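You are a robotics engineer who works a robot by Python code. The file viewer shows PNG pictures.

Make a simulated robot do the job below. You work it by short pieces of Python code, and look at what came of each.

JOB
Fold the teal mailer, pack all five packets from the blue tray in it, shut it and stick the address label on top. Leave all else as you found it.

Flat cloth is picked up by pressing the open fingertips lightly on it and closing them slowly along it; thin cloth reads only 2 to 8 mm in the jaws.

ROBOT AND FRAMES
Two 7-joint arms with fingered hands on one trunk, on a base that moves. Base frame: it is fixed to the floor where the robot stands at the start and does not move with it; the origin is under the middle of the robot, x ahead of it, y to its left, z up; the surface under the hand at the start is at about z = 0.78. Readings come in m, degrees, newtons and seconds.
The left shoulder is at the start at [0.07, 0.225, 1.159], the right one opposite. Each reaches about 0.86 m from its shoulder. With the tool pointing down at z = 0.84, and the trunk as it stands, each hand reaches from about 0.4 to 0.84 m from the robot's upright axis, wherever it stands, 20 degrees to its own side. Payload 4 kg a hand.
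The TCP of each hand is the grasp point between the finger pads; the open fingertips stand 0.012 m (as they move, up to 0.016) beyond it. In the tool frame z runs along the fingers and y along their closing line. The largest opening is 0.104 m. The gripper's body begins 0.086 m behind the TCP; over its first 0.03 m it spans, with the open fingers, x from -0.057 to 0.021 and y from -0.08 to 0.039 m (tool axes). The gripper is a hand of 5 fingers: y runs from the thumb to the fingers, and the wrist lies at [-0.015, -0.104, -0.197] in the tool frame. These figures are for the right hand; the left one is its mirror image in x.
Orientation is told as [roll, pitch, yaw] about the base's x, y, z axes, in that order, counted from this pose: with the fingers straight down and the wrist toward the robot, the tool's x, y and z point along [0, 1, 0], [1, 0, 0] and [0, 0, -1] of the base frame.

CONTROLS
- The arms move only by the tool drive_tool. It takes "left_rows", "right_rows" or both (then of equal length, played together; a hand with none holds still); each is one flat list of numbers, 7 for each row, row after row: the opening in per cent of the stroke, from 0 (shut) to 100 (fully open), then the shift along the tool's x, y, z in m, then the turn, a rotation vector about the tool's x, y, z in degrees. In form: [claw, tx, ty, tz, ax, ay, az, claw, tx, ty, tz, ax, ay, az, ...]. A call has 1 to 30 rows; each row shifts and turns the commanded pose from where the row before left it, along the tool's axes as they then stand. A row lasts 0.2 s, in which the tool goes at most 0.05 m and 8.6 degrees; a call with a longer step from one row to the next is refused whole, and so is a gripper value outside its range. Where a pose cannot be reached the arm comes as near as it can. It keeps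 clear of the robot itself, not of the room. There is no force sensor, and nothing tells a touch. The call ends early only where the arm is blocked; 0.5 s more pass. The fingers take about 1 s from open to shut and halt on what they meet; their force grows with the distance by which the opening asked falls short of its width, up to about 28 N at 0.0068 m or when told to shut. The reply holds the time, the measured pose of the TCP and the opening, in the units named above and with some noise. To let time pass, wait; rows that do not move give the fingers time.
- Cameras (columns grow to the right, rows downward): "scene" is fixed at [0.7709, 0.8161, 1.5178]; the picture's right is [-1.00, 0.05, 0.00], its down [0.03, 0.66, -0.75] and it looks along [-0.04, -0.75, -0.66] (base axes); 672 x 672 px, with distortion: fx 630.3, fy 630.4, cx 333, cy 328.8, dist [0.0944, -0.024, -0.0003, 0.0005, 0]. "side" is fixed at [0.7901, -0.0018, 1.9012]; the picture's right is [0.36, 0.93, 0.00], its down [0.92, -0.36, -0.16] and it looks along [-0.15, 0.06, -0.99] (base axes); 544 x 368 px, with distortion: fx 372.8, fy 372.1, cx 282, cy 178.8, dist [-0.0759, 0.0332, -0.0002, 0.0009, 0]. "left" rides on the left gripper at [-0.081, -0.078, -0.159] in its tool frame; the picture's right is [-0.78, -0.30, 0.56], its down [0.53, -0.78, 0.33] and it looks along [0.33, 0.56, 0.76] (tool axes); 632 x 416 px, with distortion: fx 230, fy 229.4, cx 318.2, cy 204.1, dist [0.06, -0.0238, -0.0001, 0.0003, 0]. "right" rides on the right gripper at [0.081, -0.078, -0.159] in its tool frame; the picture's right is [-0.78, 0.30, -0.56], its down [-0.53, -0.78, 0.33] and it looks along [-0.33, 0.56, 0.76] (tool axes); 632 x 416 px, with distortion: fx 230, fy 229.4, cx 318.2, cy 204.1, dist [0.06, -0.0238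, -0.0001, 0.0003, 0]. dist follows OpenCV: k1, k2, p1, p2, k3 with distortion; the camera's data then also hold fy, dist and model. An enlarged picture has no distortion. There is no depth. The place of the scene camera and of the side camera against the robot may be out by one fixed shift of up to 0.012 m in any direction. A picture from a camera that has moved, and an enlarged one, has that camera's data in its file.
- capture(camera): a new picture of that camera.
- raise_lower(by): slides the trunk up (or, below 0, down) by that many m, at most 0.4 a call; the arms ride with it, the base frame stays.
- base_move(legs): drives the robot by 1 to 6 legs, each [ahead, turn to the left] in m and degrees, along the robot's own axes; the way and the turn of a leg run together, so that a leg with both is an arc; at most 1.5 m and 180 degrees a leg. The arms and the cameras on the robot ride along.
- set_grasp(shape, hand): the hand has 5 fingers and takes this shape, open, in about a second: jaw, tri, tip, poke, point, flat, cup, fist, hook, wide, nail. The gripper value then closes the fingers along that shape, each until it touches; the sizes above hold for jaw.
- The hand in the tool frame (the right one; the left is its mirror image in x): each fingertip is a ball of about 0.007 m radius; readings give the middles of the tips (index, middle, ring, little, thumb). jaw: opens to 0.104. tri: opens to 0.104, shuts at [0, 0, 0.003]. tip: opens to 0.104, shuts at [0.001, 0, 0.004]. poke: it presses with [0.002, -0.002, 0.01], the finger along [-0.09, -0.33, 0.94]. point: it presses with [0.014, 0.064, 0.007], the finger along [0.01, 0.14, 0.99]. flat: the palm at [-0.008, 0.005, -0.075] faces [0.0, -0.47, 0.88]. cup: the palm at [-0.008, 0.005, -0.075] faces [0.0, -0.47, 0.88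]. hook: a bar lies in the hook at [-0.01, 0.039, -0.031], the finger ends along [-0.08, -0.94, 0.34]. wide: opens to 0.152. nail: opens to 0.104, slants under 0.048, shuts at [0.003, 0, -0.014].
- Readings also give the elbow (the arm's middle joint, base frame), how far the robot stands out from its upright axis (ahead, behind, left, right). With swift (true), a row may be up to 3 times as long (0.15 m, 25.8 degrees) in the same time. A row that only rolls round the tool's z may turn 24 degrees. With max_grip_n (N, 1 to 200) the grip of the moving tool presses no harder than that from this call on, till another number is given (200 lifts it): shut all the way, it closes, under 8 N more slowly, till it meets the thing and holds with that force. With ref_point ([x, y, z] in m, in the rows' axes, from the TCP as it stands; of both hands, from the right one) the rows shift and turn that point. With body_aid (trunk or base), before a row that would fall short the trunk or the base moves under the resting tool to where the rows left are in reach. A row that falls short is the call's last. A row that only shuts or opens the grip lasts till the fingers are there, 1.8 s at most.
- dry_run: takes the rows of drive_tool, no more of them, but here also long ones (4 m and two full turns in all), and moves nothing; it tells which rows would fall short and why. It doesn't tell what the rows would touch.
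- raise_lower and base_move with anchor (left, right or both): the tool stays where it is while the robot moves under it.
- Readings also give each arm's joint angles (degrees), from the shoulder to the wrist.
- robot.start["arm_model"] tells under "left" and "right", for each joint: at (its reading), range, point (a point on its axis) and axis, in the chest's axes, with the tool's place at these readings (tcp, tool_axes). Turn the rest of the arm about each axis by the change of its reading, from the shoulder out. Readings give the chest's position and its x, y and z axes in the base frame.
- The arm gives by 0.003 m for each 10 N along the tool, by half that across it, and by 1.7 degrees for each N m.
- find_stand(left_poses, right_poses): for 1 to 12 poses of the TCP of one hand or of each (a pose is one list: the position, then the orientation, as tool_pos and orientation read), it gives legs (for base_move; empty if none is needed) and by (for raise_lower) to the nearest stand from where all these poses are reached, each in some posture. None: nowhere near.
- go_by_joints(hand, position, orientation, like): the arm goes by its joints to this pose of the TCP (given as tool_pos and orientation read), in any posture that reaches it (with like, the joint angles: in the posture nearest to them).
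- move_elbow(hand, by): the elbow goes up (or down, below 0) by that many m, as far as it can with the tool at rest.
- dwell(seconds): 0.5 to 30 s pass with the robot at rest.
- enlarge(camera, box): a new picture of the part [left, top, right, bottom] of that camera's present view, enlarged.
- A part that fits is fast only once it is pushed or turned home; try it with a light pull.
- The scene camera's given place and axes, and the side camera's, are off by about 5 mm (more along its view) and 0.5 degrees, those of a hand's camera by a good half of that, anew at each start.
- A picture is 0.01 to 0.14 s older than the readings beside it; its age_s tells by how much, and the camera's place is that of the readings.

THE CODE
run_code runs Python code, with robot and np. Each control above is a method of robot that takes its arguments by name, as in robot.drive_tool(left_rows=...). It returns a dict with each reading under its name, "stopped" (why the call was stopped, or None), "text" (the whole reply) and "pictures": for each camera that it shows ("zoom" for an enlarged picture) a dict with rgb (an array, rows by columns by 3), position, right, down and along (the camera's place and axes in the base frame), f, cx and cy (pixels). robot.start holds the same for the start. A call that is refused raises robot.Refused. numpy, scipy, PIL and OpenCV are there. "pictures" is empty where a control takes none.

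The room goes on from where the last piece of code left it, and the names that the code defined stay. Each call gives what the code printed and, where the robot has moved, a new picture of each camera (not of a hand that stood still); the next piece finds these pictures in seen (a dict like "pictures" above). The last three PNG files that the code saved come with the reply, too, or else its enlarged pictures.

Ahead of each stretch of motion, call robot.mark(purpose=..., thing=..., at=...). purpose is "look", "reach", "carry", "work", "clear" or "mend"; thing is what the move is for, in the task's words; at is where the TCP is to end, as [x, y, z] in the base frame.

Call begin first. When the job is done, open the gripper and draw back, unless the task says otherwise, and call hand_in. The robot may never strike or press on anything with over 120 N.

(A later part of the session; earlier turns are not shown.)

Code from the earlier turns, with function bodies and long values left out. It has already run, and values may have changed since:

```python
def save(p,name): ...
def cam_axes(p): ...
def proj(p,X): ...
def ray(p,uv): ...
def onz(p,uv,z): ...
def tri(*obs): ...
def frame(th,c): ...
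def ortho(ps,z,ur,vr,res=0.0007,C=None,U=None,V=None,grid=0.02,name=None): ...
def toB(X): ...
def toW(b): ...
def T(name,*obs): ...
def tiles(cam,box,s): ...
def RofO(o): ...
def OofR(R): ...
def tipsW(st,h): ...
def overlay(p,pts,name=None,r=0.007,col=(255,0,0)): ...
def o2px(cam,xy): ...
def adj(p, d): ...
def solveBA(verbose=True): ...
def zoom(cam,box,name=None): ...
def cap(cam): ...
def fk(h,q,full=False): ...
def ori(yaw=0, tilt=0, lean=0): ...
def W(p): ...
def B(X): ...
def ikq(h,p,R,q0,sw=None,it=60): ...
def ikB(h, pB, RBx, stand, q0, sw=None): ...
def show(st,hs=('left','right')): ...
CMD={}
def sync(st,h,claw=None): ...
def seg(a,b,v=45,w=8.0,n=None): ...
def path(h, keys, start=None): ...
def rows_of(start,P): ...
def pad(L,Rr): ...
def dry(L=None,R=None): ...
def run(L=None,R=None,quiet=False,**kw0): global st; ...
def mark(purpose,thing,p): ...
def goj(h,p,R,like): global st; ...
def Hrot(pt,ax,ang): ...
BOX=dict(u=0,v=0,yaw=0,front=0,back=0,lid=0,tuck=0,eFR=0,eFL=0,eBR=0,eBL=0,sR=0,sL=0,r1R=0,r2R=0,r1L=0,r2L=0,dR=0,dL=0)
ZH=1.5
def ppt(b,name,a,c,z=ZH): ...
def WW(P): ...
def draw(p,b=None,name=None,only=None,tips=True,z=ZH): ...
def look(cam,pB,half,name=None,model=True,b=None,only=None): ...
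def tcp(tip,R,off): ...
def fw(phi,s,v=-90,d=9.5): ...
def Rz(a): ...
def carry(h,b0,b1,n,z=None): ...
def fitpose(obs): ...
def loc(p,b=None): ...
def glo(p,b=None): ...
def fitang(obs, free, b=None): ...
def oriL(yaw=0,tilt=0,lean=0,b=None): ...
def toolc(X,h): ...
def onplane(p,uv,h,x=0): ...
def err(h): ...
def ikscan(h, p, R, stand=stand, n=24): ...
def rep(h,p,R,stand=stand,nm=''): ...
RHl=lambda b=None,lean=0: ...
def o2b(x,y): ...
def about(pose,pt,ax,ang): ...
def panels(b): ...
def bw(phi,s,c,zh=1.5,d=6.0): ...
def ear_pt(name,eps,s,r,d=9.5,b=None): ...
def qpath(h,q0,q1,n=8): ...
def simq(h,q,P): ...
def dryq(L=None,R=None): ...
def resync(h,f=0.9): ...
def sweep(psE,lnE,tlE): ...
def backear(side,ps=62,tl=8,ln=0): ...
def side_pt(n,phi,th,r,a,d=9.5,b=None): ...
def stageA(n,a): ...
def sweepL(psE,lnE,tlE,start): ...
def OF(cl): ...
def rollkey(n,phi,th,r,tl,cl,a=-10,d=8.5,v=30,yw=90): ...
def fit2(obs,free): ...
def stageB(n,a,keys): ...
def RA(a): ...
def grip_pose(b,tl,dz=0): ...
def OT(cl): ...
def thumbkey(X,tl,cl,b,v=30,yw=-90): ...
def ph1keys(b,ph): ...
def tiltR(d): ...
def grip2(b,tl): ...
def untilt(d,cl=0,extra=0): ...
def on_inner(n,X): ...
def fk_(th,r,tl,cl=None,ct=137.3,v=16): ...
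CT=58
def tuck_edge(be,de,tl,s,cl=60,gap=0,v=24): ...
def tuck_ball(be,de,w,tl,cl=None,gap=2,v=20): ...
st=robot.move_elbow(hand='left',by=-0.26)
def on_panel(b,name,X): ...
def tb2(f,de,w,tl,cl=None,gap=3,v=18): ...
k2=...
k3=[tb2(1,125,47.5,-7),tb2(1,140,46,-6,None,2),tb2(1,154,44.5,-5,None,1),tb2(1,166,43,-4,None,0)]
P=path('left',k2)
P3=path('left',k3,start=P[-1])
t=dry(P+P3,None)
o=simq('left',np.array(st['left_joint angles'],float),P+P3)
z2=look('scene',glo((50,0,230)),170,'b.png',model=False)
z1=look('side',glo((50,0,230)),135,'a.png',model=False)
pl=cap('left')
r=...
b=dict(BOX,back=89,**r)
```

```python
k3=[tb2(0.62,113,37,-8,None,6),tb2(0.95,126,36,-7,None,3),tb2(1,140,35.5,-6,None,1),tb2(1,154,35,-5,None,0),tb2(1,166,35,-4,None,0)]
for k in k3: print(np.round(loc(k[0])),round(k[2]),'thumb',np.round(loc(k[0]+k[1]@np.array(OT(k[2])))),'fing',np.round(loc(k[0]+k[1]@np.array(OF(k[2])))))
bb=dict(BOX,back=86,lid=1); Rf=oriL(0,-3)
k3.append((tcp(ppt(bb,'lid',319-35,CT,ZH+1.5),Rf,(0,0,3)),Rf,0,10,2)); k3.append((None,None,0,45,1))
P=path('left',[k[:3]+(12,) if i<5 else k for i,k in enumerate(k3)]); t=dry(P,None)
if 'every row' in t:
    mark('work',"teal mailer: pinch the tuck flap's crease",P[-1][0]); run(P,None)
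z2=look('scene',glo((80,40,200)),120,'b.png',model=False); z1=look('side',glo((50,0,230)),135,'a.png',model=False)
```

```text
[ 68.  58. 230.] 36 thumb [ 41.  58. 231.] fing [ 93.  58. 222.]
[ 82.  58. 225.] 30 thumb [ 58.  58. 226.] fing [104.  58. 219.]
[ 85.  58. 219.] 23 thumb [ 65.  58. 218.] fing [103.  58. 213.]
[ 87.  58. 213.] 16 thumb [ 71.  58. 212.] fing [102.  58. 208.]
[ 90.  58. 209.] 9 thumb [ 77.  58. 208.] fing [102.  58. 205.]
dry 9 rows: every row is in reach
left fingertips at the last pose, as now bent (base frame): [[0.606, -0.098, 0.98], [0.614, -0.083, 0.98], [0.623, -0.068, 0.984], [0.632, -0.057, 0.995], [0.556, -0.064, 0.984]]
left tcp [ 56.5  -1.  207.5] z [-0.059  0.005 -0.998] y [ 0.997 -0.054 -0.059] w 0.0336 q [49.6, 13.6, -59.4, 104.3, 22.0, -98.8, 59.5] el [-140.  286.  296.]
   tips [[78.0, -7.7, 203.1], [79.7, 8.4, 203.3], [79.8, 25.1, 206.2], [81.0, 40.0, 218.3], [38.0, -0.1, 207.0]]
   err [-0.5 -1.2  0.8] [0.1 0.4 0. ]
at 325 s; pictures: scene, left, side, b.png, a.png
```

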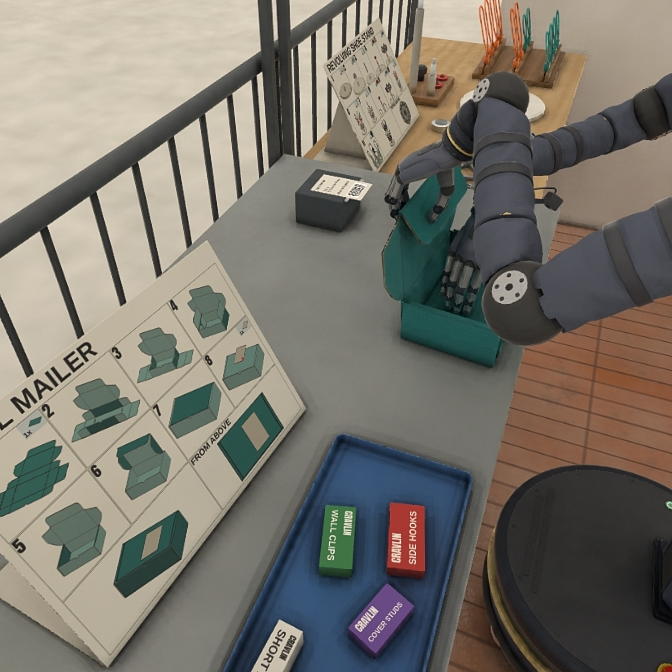

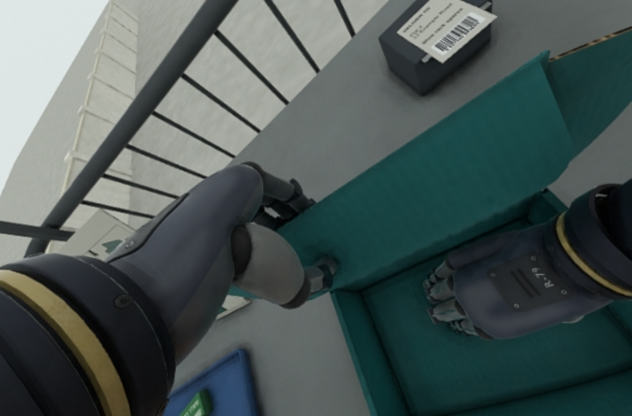

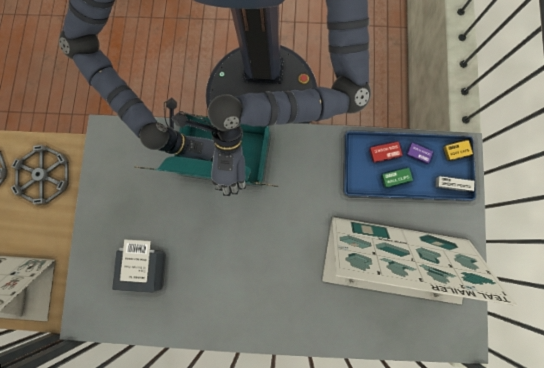

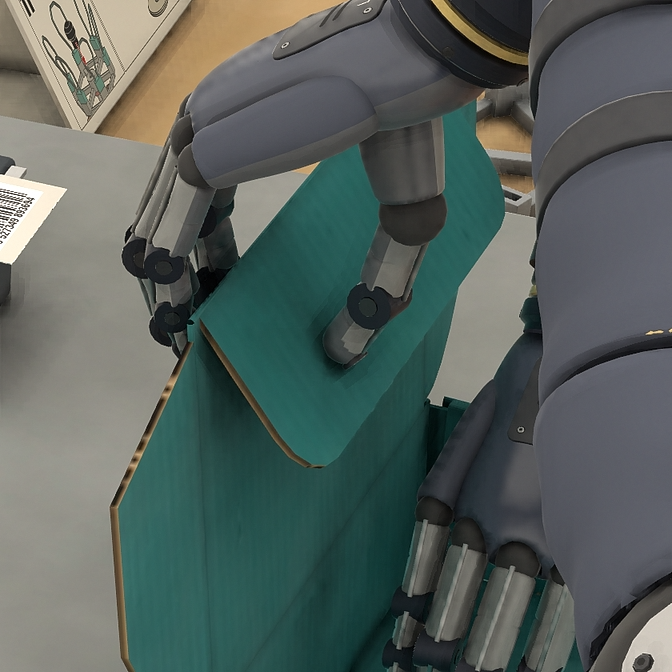

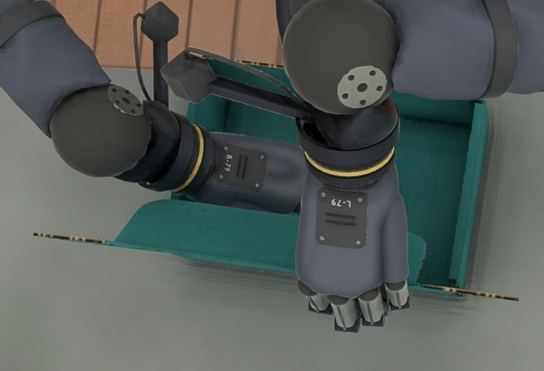

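```python
st=robot.dwell(seconds=1.0); print(st['left_width'],err('left'),np.round(np.array(st['left_fingertips'])*1000,1).tolist())
z2n=look('scene',glo((80,40,200)),120,'b.png',model=False); pl=cap('left')
r=fitang([(z2,(191,322),'lid',319,118),(z2,(303,466),'tuck',386,107),(z2,(323,467),'tuck',392,93),(z1,(107,243),'lid',319,-118),(z1,(160,199),'tuck',392,-93),(z1,(430,288),'lid',319,118)],['lid','tuck'],dict(BOX,back=86,tuck=140))
b=dict(BOX,back=86,**r); print(on_panel(b,'tuck',B(tipsW(st,'left'))[4])-[319,0,0],on_panel(b,'lid',B(tipsW(st,'left'))[1])-[160,0,0])
```

```text
0.0304 [-0.5395 -1.3751  0.3868] [[-5.7, 21.1, 3.0], [11.6, 21.0, 3.7], [28.3, 21.9, 0.0], [42.3, 21.5, -12.0], [0.4, -18.5, 1.3]]
{'lid': np.float64(-4.3), 'tuck': np.float64(147.4)} res mm [-0.4  1.6  2.7  1.9  3.8 -0.7 -1.4  3.4  8.9  4.4 -5.3 -1.4]
[47.  57.   8.1] [124.8  68.2   7.4]
at 329 s; pictures: scene, left, side, b.png
```

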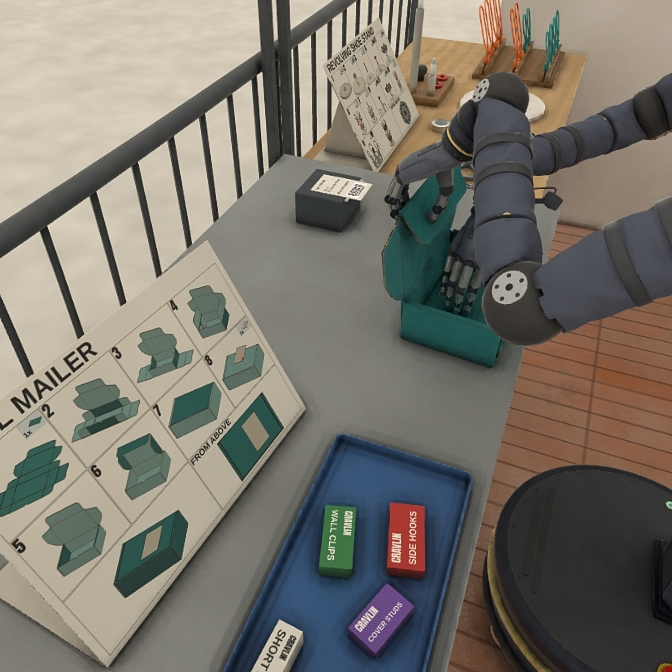

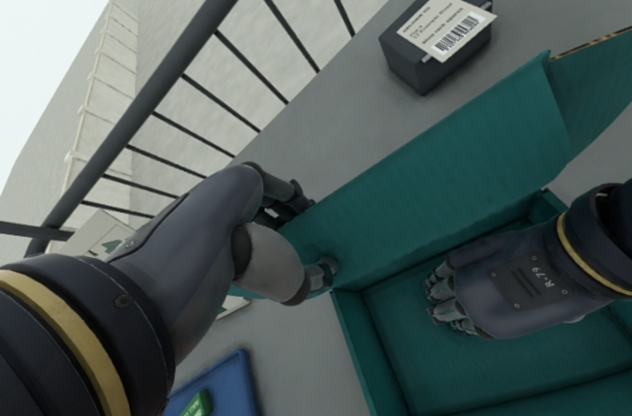

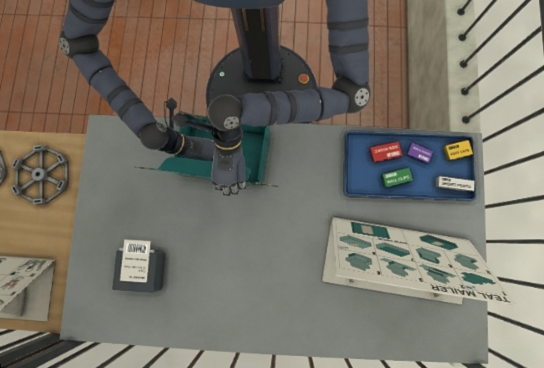

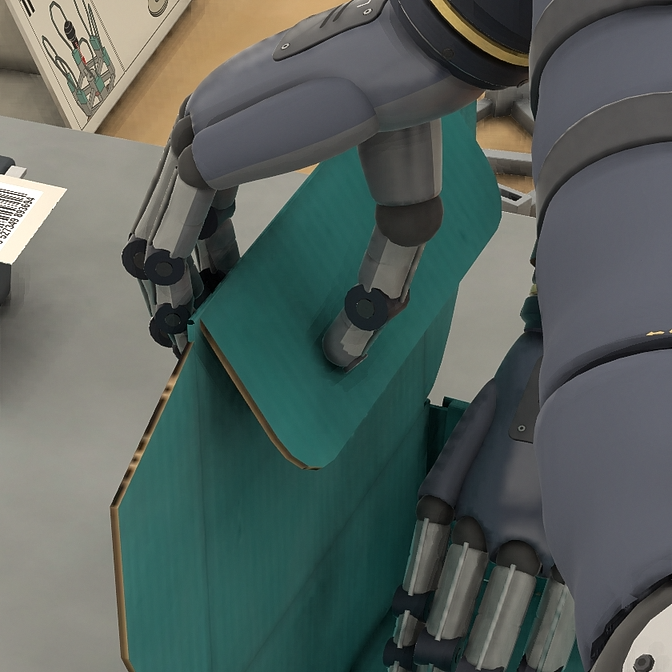

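```python
p,R,_=CMD['left']; F=p+R@np.array([0,21,3.]); Rn=oriL(0,9)
P=path('left',[(F-Rn@np.array([0,17,3.]),Rn,0,8,3),(None,None,0,45,2)])
mark('work',"teal mailer: pinch the tuck flap's crease",P[-1][0]); run(P,None)
z2n=look('scene',glo((80,40,200)),120,'b.png',model=False)
```

```text
left tcp [ 60.2  -1.2 202.3] z [ 0.151 -0.008 -0.988] y [ 0.987 -0.053  0.151] w 0.0235 q [46.2, 16.8, -64.4, 110.3, 8.7, -93.2, 63.9] el [-153.  304.  282.]
   tips [[77.0, -7.9, 202.3], [79.0, 8.9, 201.2], [82.6, 24.6, 205.3], [81.8, 40.0, 217.4], [47.3, 0.4, 198.6]]
   err [-0.4 -1.2 -0.6] [0.  0.3 0.1]
at 330 s; pictures: scene, left, side, b.png
```

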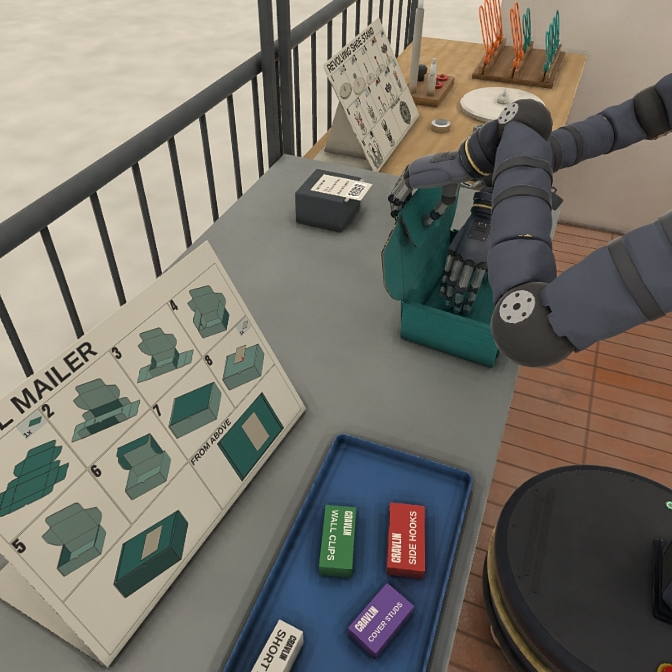

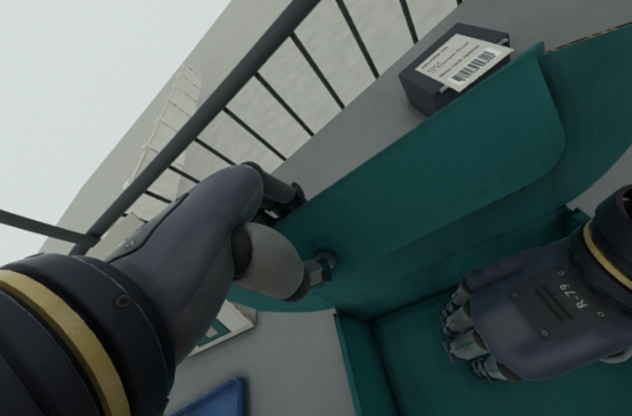

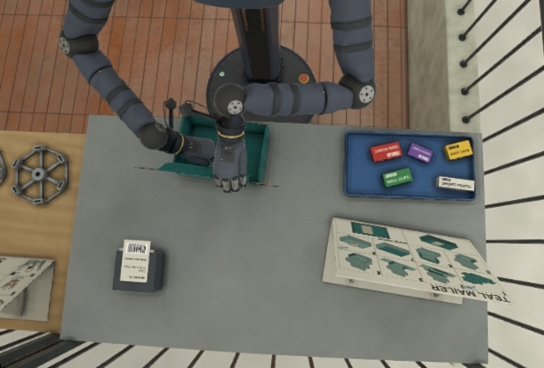

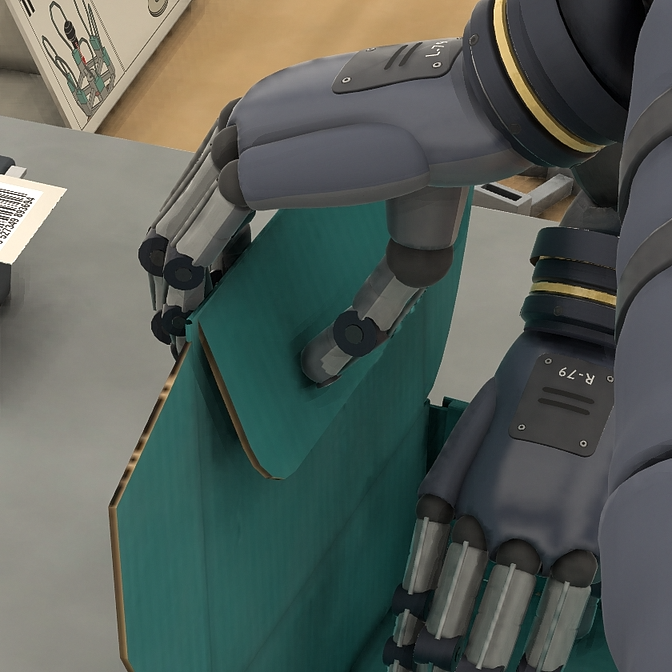

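```python
p,R,_=CMD['left']; F=p+R@np.array([0,16,3.]); Rn=oriL(0,17)
P=path('left',[(F-Rn@np.array([0,13,3.]),Rn,0,8,2),(None,None,0,45,2)])
mark('work',"teal mailer: pinch the tuck flap's crease",P[-1][0]); run(P,None)
z2n=look('scene',glo((80,40,200)),120,'b.png',model=False)
```

```text
left tcp [ 62.1  -1.3 199.7] z [ 0.288 -0.018 -0.957] y [ 0.955 -0.06   0.289] w 0.0136 q [44.7, 18.9, -68.7, 112.4, -0.5, -88.8, 67.7] el [-163.  314.  280.]
   tips [[72.9, -8.5, 199.5], [75.1, 8.8, 200.2], [78.5, 25.0, 204.7], [79.6, 39.6, 217.9], [53.6, -0.9, 195.7]]
   err [-1.5 -1.2 -1.8] [ 0.   0.2 -0.4]
at 332 s; pictures: scene, left, side, b.png
```

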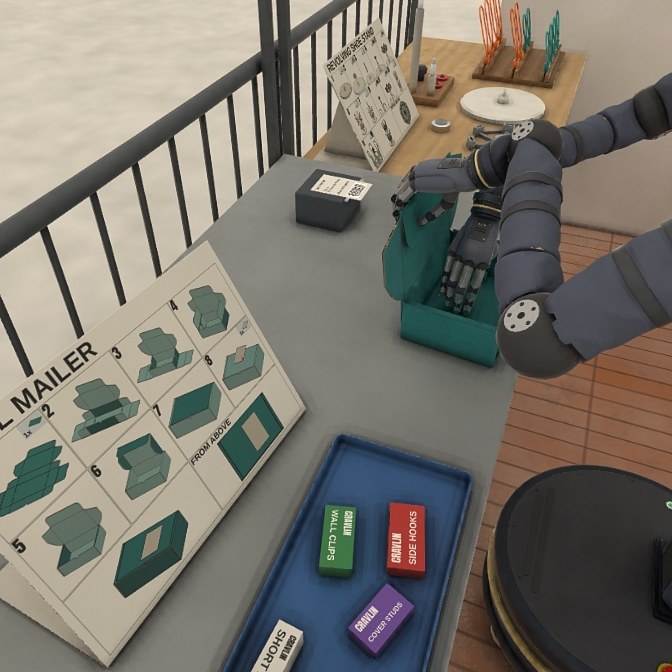

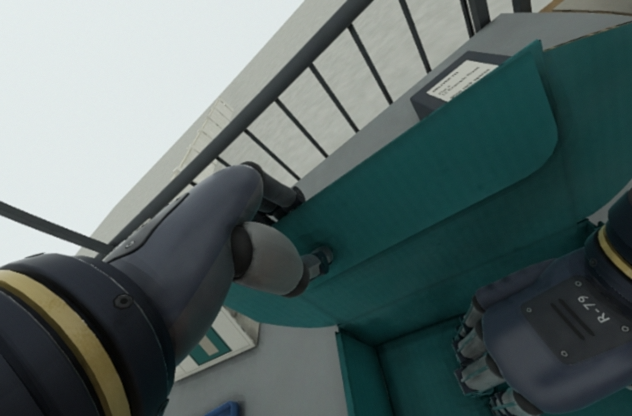

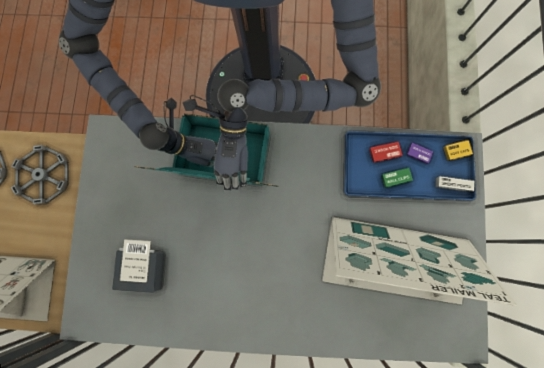

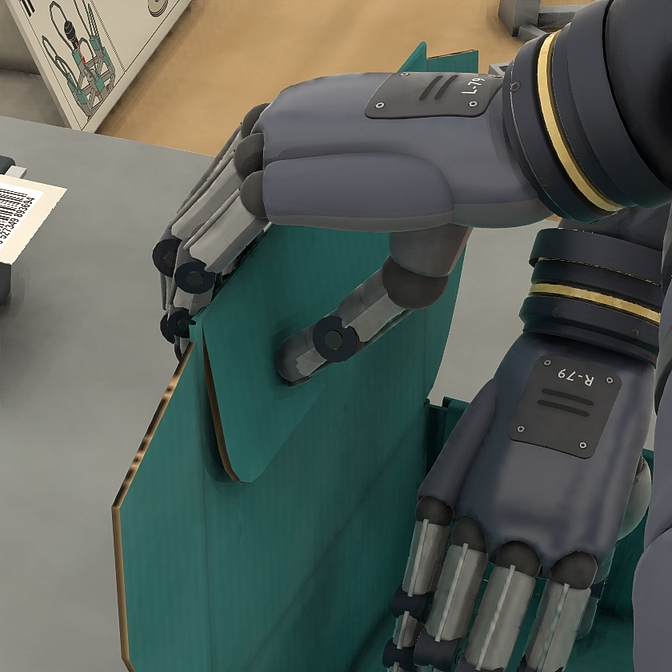

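```python
def tb3(de,w,tl,gap=7,v=22):
    b=dict(BOX,back=85.5,lid=-1.5,tuck=de); X=ppt(b,'tuck',319+w,CT,ZH-9); R=oriL(0,tl)
    n=(np.linalg.inv(panels(b)['lid'][0])@np.r_[X,1])[2]-ZH; cl=float(np.clip(((n+8.5+gap)/np.cos(np.radians(tl+6))-15.5)/1.025,0,70))
    return (tcp(X,R,OT(cl)),R,cl,v)
kr=[tb3(152,46,10),tb3(132,47,4,9),tb3(110,49,2,12),tb3(88,51,4,14),(glo((100,75,295)),oriL(0,6,-12),64,35),(glo((140,150,290)),oriL(0,4,-50),62),(glo((158,195,255)),oriL(0,2,-78),62)]
P=path('left',kr); t=dry(P,None)
if 'every row' in t:
    mark('reach',"teal mailer: the lid's left dust flap",P[-1][0]); run(P,None)
z2=look('scene',glo((70,40,190)),150,'b.png',model=False); z1=look('side',glo((60,20,200)),150,'a.png',model=False); pr=cap('right'); pl=cap('left')
```

```text
dry 15 rows: every row is in reach
left fingertips at the last pose, as now bent (base frame): [[0.714, 0.002, 1.039], [0.716, 0.005, 1.022], [0.722, 0.01, 1.007], [0.732, 0.021, 0.994], [0.697, 0.014, 1.033]]
left tcp [130.7 132.1 253. ] z [-0.018 -0.979 -0.203] y [ 1.    -0.021  0.01 ] w 0.0657 q [20.4, 28.1, -13.3, 87.6, 97.2, -47.4, 17.6] el [-274.  379.  230.]
   tips [[169.4, 125.7, 258.2], [170.4, 129.0, 241.9], [171.5, 136.4, 226.7], [173.7, 152.9, 215.2], [90.7, 130.4, 252.2]]
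   err [ 0.4 -1.3 -2. ] [-0.3 -0.2 -0. ]
at 338 s; pictures: scene, left, side, b.png, a.png
```

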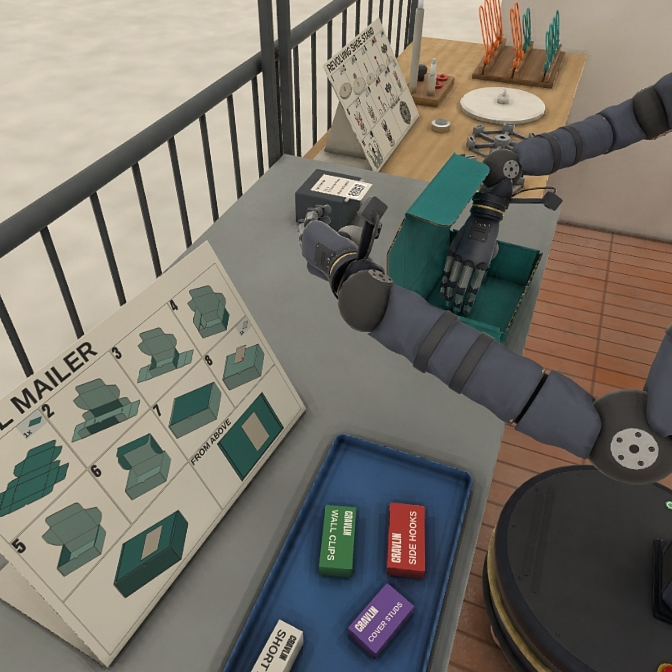

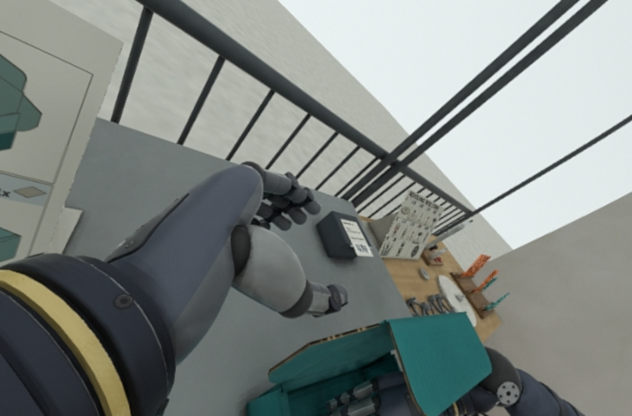

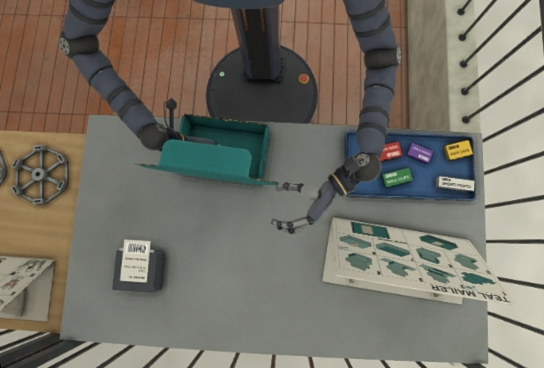

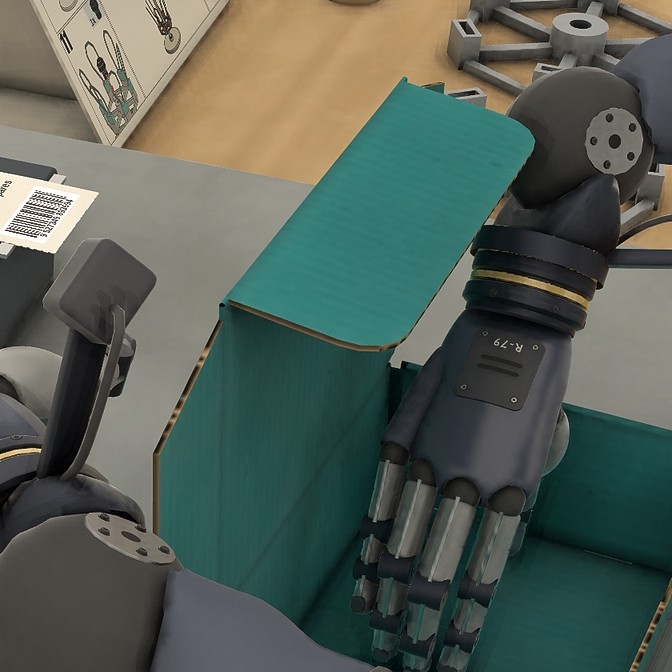

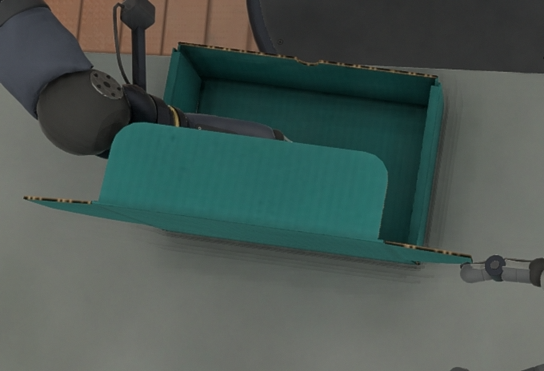

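```python
BOX.update(tuck=90,back=86)
fit2([(z1,(179,43),'front',-159.5,-125.5),(z1,(438,76),'front',-159.5,125.5),(z2,(390,366),'back',160,-125.5),(z2,(221,305),'lid',319,118),(z2,(404,78),'lid',319,-118),(z1,(383,241),'lid',319,118),(z1,(94,201),'lid',319,-118),
(z1,(23,198),'dR',288,-186.5),(z1,(472,257),'dL',288,186.5),(z2,(156,455),'dL',288,186.5),(z2,(378,349),'tuck',386,107),(z1,(135,123),'tuck',392,-93),(z1,(366,152),'tuck',392,93),(pl,(268,377),'dL',288,186.5),(pl,(384,321),'lid',319,118)],['u','v','yaw','back','lid','tuck','dL','dR'])
draw(z2,None,'b.png'); draw(z1,None,'a.png')
print(np.round([loc(x) for x in B(tipsW(st,'left'))],1), loc(ppt(BOX,'dL',252,176)))
```

```text
{'u': np.float64(-38.5), 'v': np.float64(-47.6), 'yaw': np.float64(-3.3), 'back': np.float64(87.9), 'lid': np.float64(-3.4), 'tuck': np.float64(97.7), 'dL': np.float64(3.6), 'dR': np.float64(0.4)} res mm [  0.1   0.8   0.9  -0.9   0.2   0.3  -0.7   3.3  -2.8   1.6   5.4   0.7   1.3   3.6   3.4   0.5   4.3  -6.1   4.6   4.    2.5  -1.7   6.8  -0.9   4.6  -1.9
  29.4 -15.6  -2.5   2.7]
[[197.6 185.1 258.2]
 [198.3 188.4 241.9]
 [199.  195.8 226.7]
 [200.2 212.5 215.2]
 [118.7 185.2 252.2]] [ 89.4455 175.8881 171.8769]
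at 338 s; pictures: b.png, a.png
```

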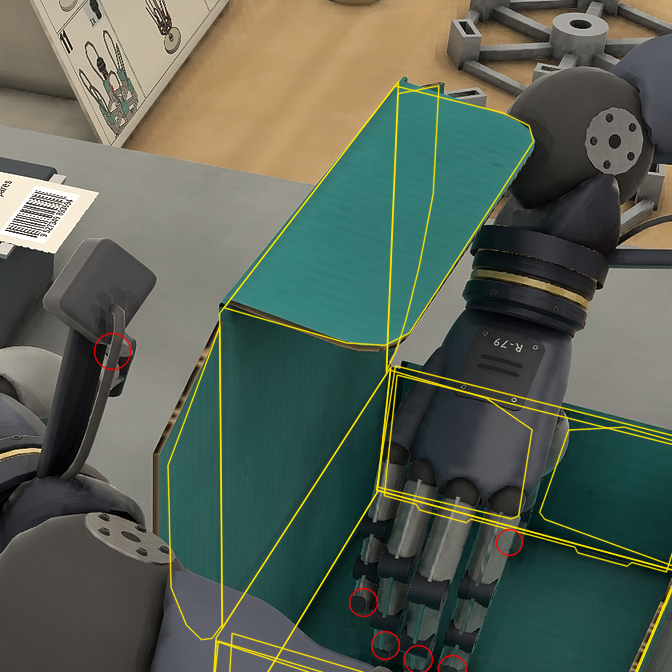

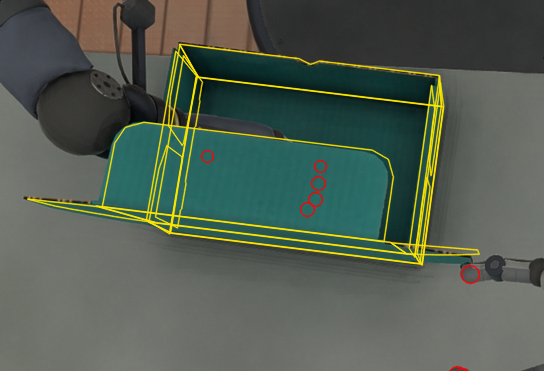

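```python
fit2([(z1,(179,43),'front',-159.5,-125.5),(z1,(438,76),'front',-159.5,125.5),(z2,(390,366),'back',160,-125.5),(z2,(221,305),'lid',319,118),(z2,(404,78),'lid',319,-118),(z1,(383,241),'lid',319,118),(z1,(94,201),'lid',319,-118),
(z1,(23,198),'dR',288,-186.5),(z1,(472,257),'dL',288,186.5),(z2,(156,455),'dL',288,186.5),(z2,(378,349),'tuck',386,107),(z1,(135,123),'tuck',392,-93),(z1,(366,152),'tuck',392,93),(pl,(268,377),'dL',229,186.5),(pl,(384,321),'lid',319,118)],['u','v','yaw','back','lid','tuck','dL','dR'])
draw(z2,None,'b.png'); draw(pl,None,'a.png')
print(np.round([loc(x) for x in B(tipsW(st,'left'))],1), loc(ppt(BOX,'dL',252,176)))
```

```text
{'u': np.float64(-38.7), 'v': np.float64(-50.6), 'yaw': np.float64(-4.0), 'back': np.float64(86.5), 'lid': np.float64(-1.3), 'tuck': np.float64(99.7), 'dL': np.float64(1.2), 'dR': np.float64(-1.1)} res mm [-1.5 -0.8 -1.1  0.4  1.  -1.7 -0.7  0.9 -0.2  0.1  1.   1.7 -2.6  1.8 -0.6 -0.1 -0.5 -1.   0.9  0.7  1.6 -1.   4.7 -1.2  1.5 -0.  -0.1 -1.5 -0.9  0.6]
[[195.2 190.5 258.2]
 [195.9 193.8 241.9]
 [196.5 201.3 226.7]
 [197.5 217.9 215.2]
 [116.3 189.6 252.2]] [ 92.6972 175.9878 171.6376]
at 338 s; pictures: b.png, a.png
```

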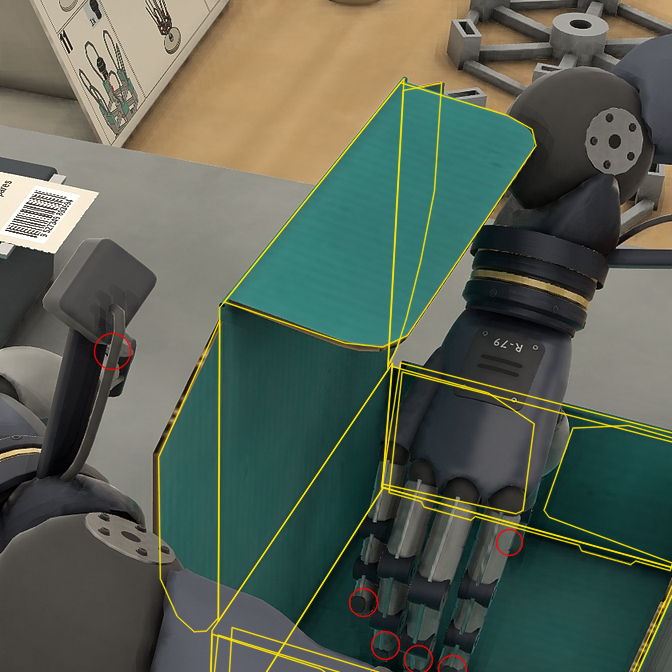

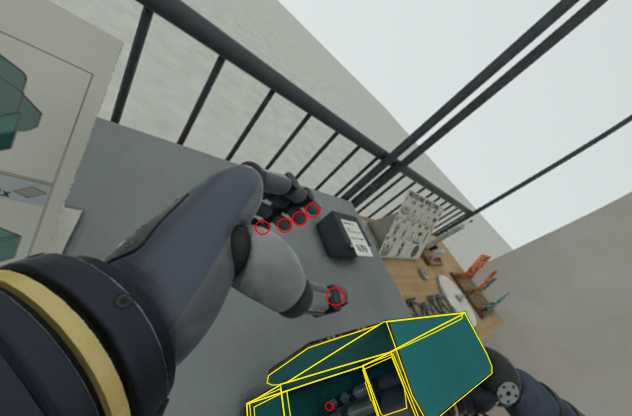

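```python
BOX.update(dL=0,dR=0)
def dust(n,be,de,w,tl,cl=None,gap=2,d=8.5,L=80,v=18):
    sg=1 if n=='L' else -1; b=dict(BOX,lid=BOX['lid']+be); b['d'+n]=de
    X=ppt(b,'d'+n,160+L,sg*(118+w),ZH-d); R=oriL(0,tl,-sg*85)
    if cl is None:
        nn=(np.linalg.inv(panels(b)['lid'][0])@np.r_[X,1])[2]-ZH
        cl=float(np.clip(((nn+8.5+gap)/np.cos(np.radians(tl))-15.5)/1.025,0,64))
    return (tcp(X,R,OT(cl)),R,cl,v)
def dust_keys(n):
    pre=[dust(n,0,0,60,-4,60,d=22,v=35)]
    k1=[dust(n,*a) for a in [(0,0,56,-6,60),(4,12,56,-6,60),(8,25,55,-6,60),(11,40,54,-6,60),(11,55,53,-6,60),(8,70,52,-6,60),(4,85,50.5,-6,60),(0,100,49,-6,58)]]
    return pre,k1
pre,k1=dust_keys('L')
k2=[dust('L',*a,v=12) for a in [(0,115,47.5,-4,None,4),(0,130,46.5,0,None,2),(0,145,45.5,5,None,0),(0,158,45,11,None,0),(0,168,45,16,None,0)]]
for k in pre+k1+k2: print(np.round(loc(k[0])),round(k[2]),'thumb',np.round(loc(k[0]+k[1]@np.array(OT(k[2])))),'fing',np.round(loc(k[0]+k[1]@np.array(OF(k[2])))))
P=path('left',pre+k1); P2=path('left',k2,start=P[-1]); t=dry(P+P2,None)
if 'every row' in t:
    mark('work',"teal mailer: fold the lid's left dust flap",P[-1][0]); run(P,None)
z2=look('scene',glo((70,90,160)),130,'b.png',model=False); z1=look('side',glo((60,90,160)),110,'a.png',model=False); pr=cap('right'); pl=cap('left')
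```

```text
[153. 178. 158.] 60 thumb [115. 178. 158.] fing [192. 172. 157.]
[140. 172. 159.] 60 thumb [101. 174. 159.] fing [178. 165. 158.]
[123. 173. 160.] 60 thumb [ 84. 175. 160.] fing [160. 166. 159.]
[105. 170. 159.] 60 thumb [ 66. 171. 159.] fing [143. 162. 158.]
[ 88. 163. 156.] 60 thumb [ 50. 165. 156.] fing [126. 156. 156.]
[ 78. 154. 155.] 60 thumb [ 39. 155. 155.] fing [116. 146. 154.]
[ 74. 142. 157.] 60 thumb [ 36. 144. 157.] fing [112. 135. 156.]
[ 76. 129. 160.] 60 thumb [ 38. 131. 161.] fing [114. 122. 160.]
[ 81. 116. 164.] 58 thumb [ 43. 118. 164.] fing [118. 109. 163.]
[ 76. 106. 163.] 43 thumb [ 46. 106. 163.] fing [105. 101. 163.]
[ 78.  97. 163.] 35 thumb [ 52.  95. 163.] fing [104.  94. 163.]
[ 81.  90. 163.] 26 thumb [ 60.  86. 162.] fing [102.  88. 163.]
[ 85.  85. 162.] 18 thumb [ 68.  79. 162.] fing [102.  85. 162.]
[ 88.  82. 162.] 11 thumb [ 75.  76. 161.] fing [102.  82. 162.]
dry 18 rows: every row is in reach
left fingertips at the last pose, as now bent (base frame): [[0.628, -0.068, 0.946], [0.629, -0.067, 0.929], [0.632, -0.062, 0.913], [0.637, -0.049, 0.9], [0.552, -0.049, 0.939]]
left tcp [ 51.   59.5 162.3] z [-0.177 -0.98  -0.089] y [ 0.984 -0.177 -0.007] w 0.0627 q [9.7, 18.1, -13.7, 83.0, 105.1, -52.7, -1.1] el [-321.  323.  190.]
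   tips [[85.9, 47.6, 167.3], [88.0, 50.2, 150.9], [88.7, 55.2, 134.2], [93.0, 67.7, 121.7], [12.6, 63.2, 162.5]]
   err [ 0.7 -0.4 -1.3] [ 0.1 -0.1 -0.2]
at 344 s; pictures: scene, left, side, b.png, a.png
```

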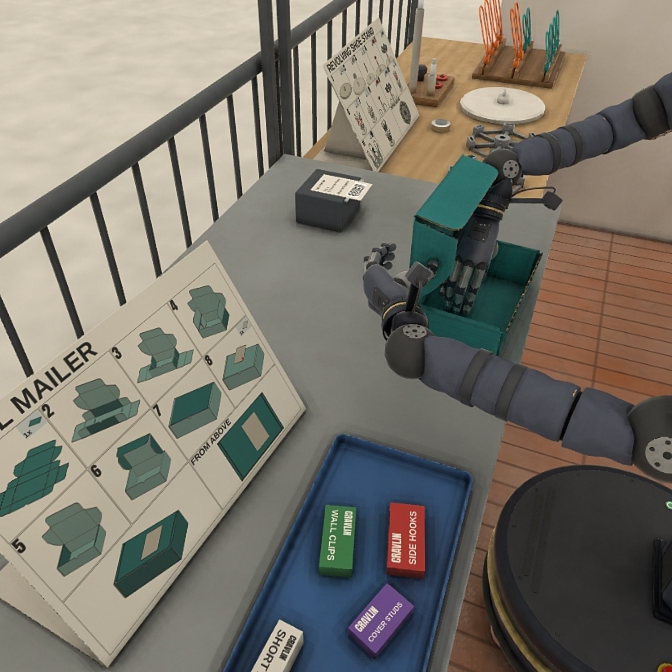

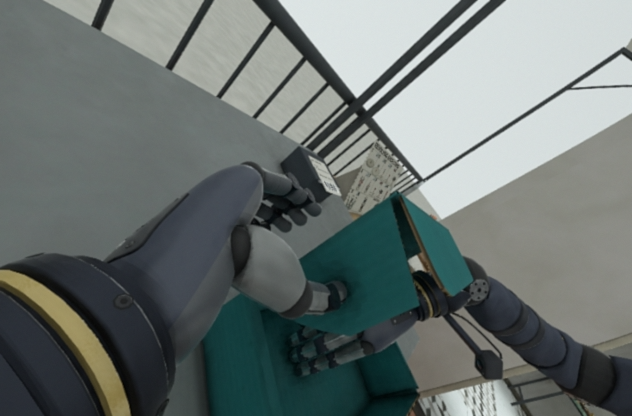

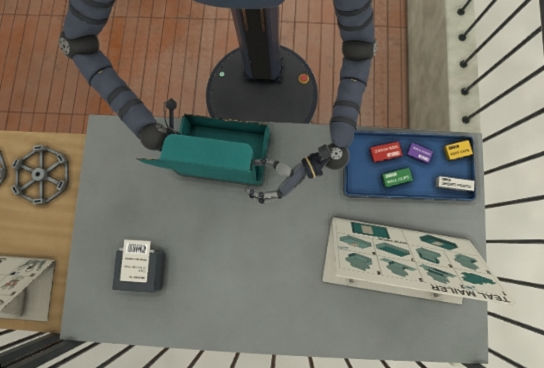

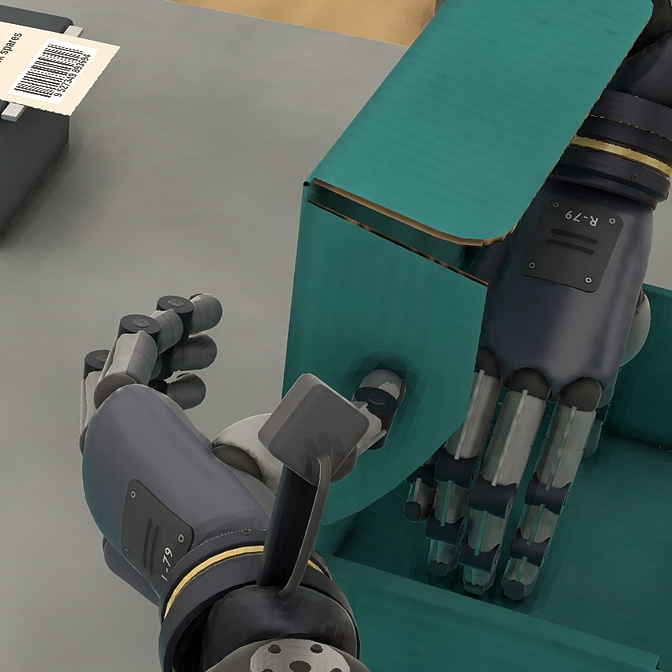

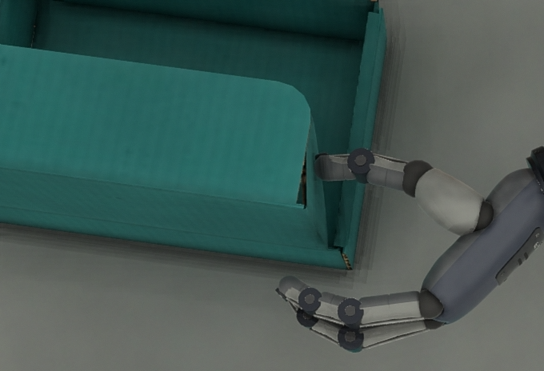

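```python
def dust_state(n,obs):
    r=fitang(obs,['lid','d'+n],dict(BOX,**{'d'+n:98})); b=dict(BOX,**r); h='left' if n=='L' else 'right'
    q=on_panel(b,'d'+n,B(tipsW(st,h))[4]); print('L,w,d',q[0]-160,abs(q[1])-118,q[2]); return r['lid']-BOX['lid'],r['d'+n],abs(q[1])-118
be,de,w=dust_state('L',[(z2,(305,184),'lid',319,118),(z1,(304,206),'lid',319,118),(z2,(488,284),'dL',288,186.5),(pl,(419,307),'dL',288,186.5),(pl,(354,335),'dL',229,186.5),(pl,(393,194),'lid',319,118)])
print(be,de,w)
def dust_fin(n,be,de,w):
    sg=1 if n=='L' else -1
    k=[dust(n,*a,v=12) for a in [(be*0.6,de+15,w-1,-4,None,4),(be*0.3,128,w-2,0,None,2),(0,143,w-2.5,5,None,0),(0,157,w-3,11,None,0),(0,168,w-3,16,None,0)]]
    Rf=oriL(0,17,-sg*85); k.append((tcp(ppt(BOX,'lid',240,sg*(118-w+5),ZH+3),Rf,(0,0,3)),Rf,0,10,2)); k.append((None,None,0,45,1)); return k
if 28<w<60:
    P=path('left',dust_fin('L',be,de,w)); t=dry(P,None)
    if 'every row' in t:
        mark('work',"teal mailer: pinch the left dust flap's crease",P[-1][0]); run(P,None)
z2=look('scene',glo((70,90,160)),130,'b.png',model=False); z1=look('side',glo((60,90,160)),110,'a.png',model=False); pl=cap('left')
```

```text
{'lid': np.float64(5.4), 'dL': np.float64(106.6)} res mm [-0.2  1.2  1.3 -0.2 -2.6  0.  -2.8 -1.1 -5.7 -3.2  3.6  2.2]
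L,w,d 84.0 38.900000000000006 10.6
6.712374186254878 106.56699550132996 38.900000000000006
dry 9 rows: every row is in reach
left fingertips at the last pose, as now bent (base frame): [[0.63, -0.064, 0.945], [0.632, -0.062, 0.928], [0.633, -0.057, 0.912], [0.638, -0.045, 0.899], [0.557, -0.046, 0.937]]
left tcp [ 56.4  27.6 157.7] z [ 0.22  -0.972 -0.084] y [0.975 0.218 0.03 ] w 0.0187 q [-1.8, 12.3, -17.1, 95.6, 93.1, -22.6, 3.4] el [-382.  290.  174.]
   tips [[64.7, 26.2, 163.3], [65.9, 28.6, 146.3], [65.3, 31.2, 130.5], [65.3, 45.4, 117.0], [38.0, 21.8, 157.4]]
   err [ 0.2 -2.3 -2.4] [ 0.1 -0.2 -0.3]
at 348 s; pictures: scene, left, side, b.png, a.png
```

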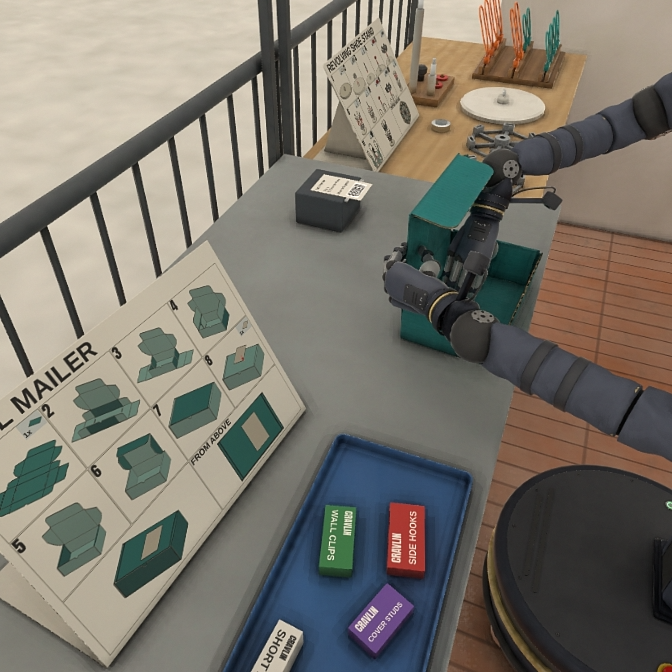

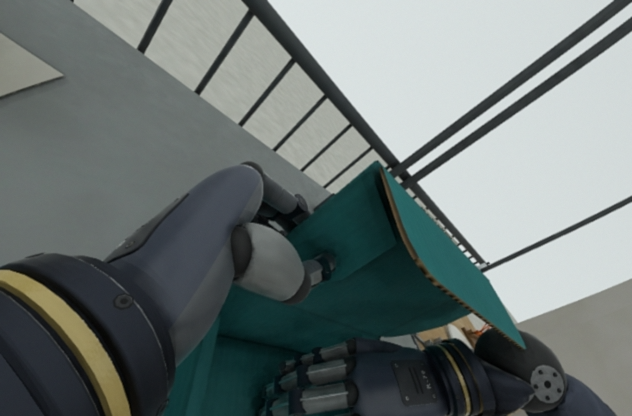

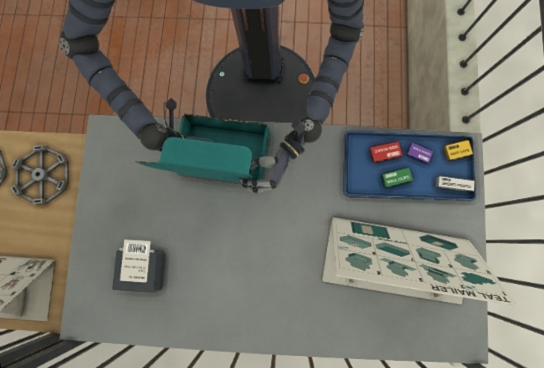

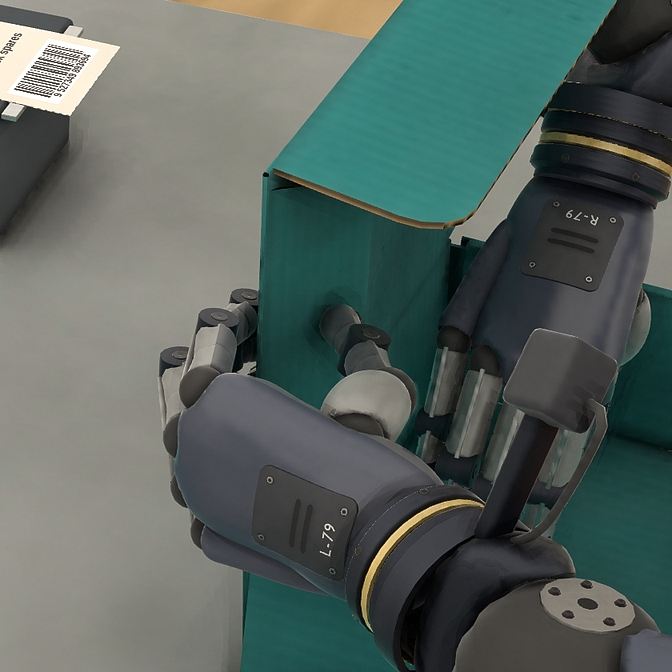

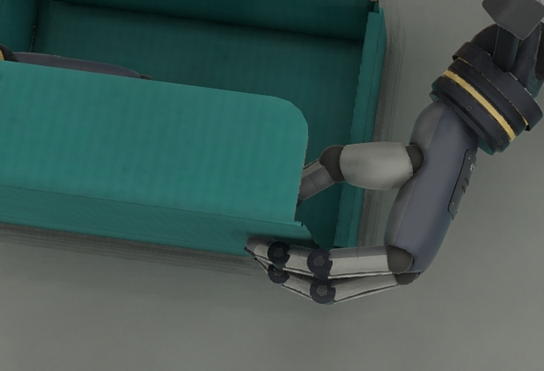

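```python
zl=zoom('left',[280,140,440,300],'c.png'); pl=cap('left')
r=fitang([(pl,(378,162),'lid',319,118),(pl,(396,249),'dL',288,186.5)],['lid','dL'],dict(BOX,dL=165))
def dust_rel(n,w):
    return [dust(n,0,152,w-2,8,None,6,9.5,v=22),dust(n,0,132,w,2,None,9,9.5,v=22),dust(n,0,110,w+2,-2,None,12,9.5,v=22),dust(n,0,85,w+6,-4,56,d=10,v=25)]
LH3=oriL(-8,0.7,0)
kL=dust_rel('L',w)+[(glo((62,185,172)),oriL(0,0,-72),56),(glo((-5,175,165)),oriL(-4,0,-42),65),(glo((-38,110,140)),oriL(-8,0,-15),70)]
P=path('left',kL); t=dry(P,None)
if r['dL']>158 and 'every row' in t:
    mark('clear',"teal mailer: let the left dust flap spring back",P[-1][0]); run(P,None)
z2=look('scene',glo((50,60,140)),170,'b.png',model=False); z1=look('side',glo((30,40,140)),150,'a.png',model=False); pl=cap('left')
```

```text
{'lid': np.float64(2.2), 'dL': np.float64(166.6)} res mm [-1.9  1.3  0.6 -0.2]
dry 15 rows: every row is in reach
left fingertips at the last pose, as now bent (base frame): [[0.495, 0.025, 0.916], [0.504, 0.039, 0.912], [0.513, 0.049, 0.912], [0.526, 0.061, 0.92], [0.482, 0.039, 0.916]]
left tcp [-68.4  59.9 137.7] z [-0.054 -0.255 -0.965] y [ 0.979 -0.206  0.   ] w 0.0731 q [10.2, 30.8, -41.3, 130.5, 16.4, -77.2, 47.9] el [-325.  383.  218.]
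   tips [[-27.8, 44.2, 135.5], [-25.1, 59.9, 130.8], [-20.7, 78.1, 130.8], [-17.2, 94.3, 139.3], [-111.0, 68.4, 135.2]]
   err [ 0.4 -2.  -2.3] [-0.1  0.   0.1]
at 355 s; pictures: scene, left, side, c.png, b.png, a.png
```

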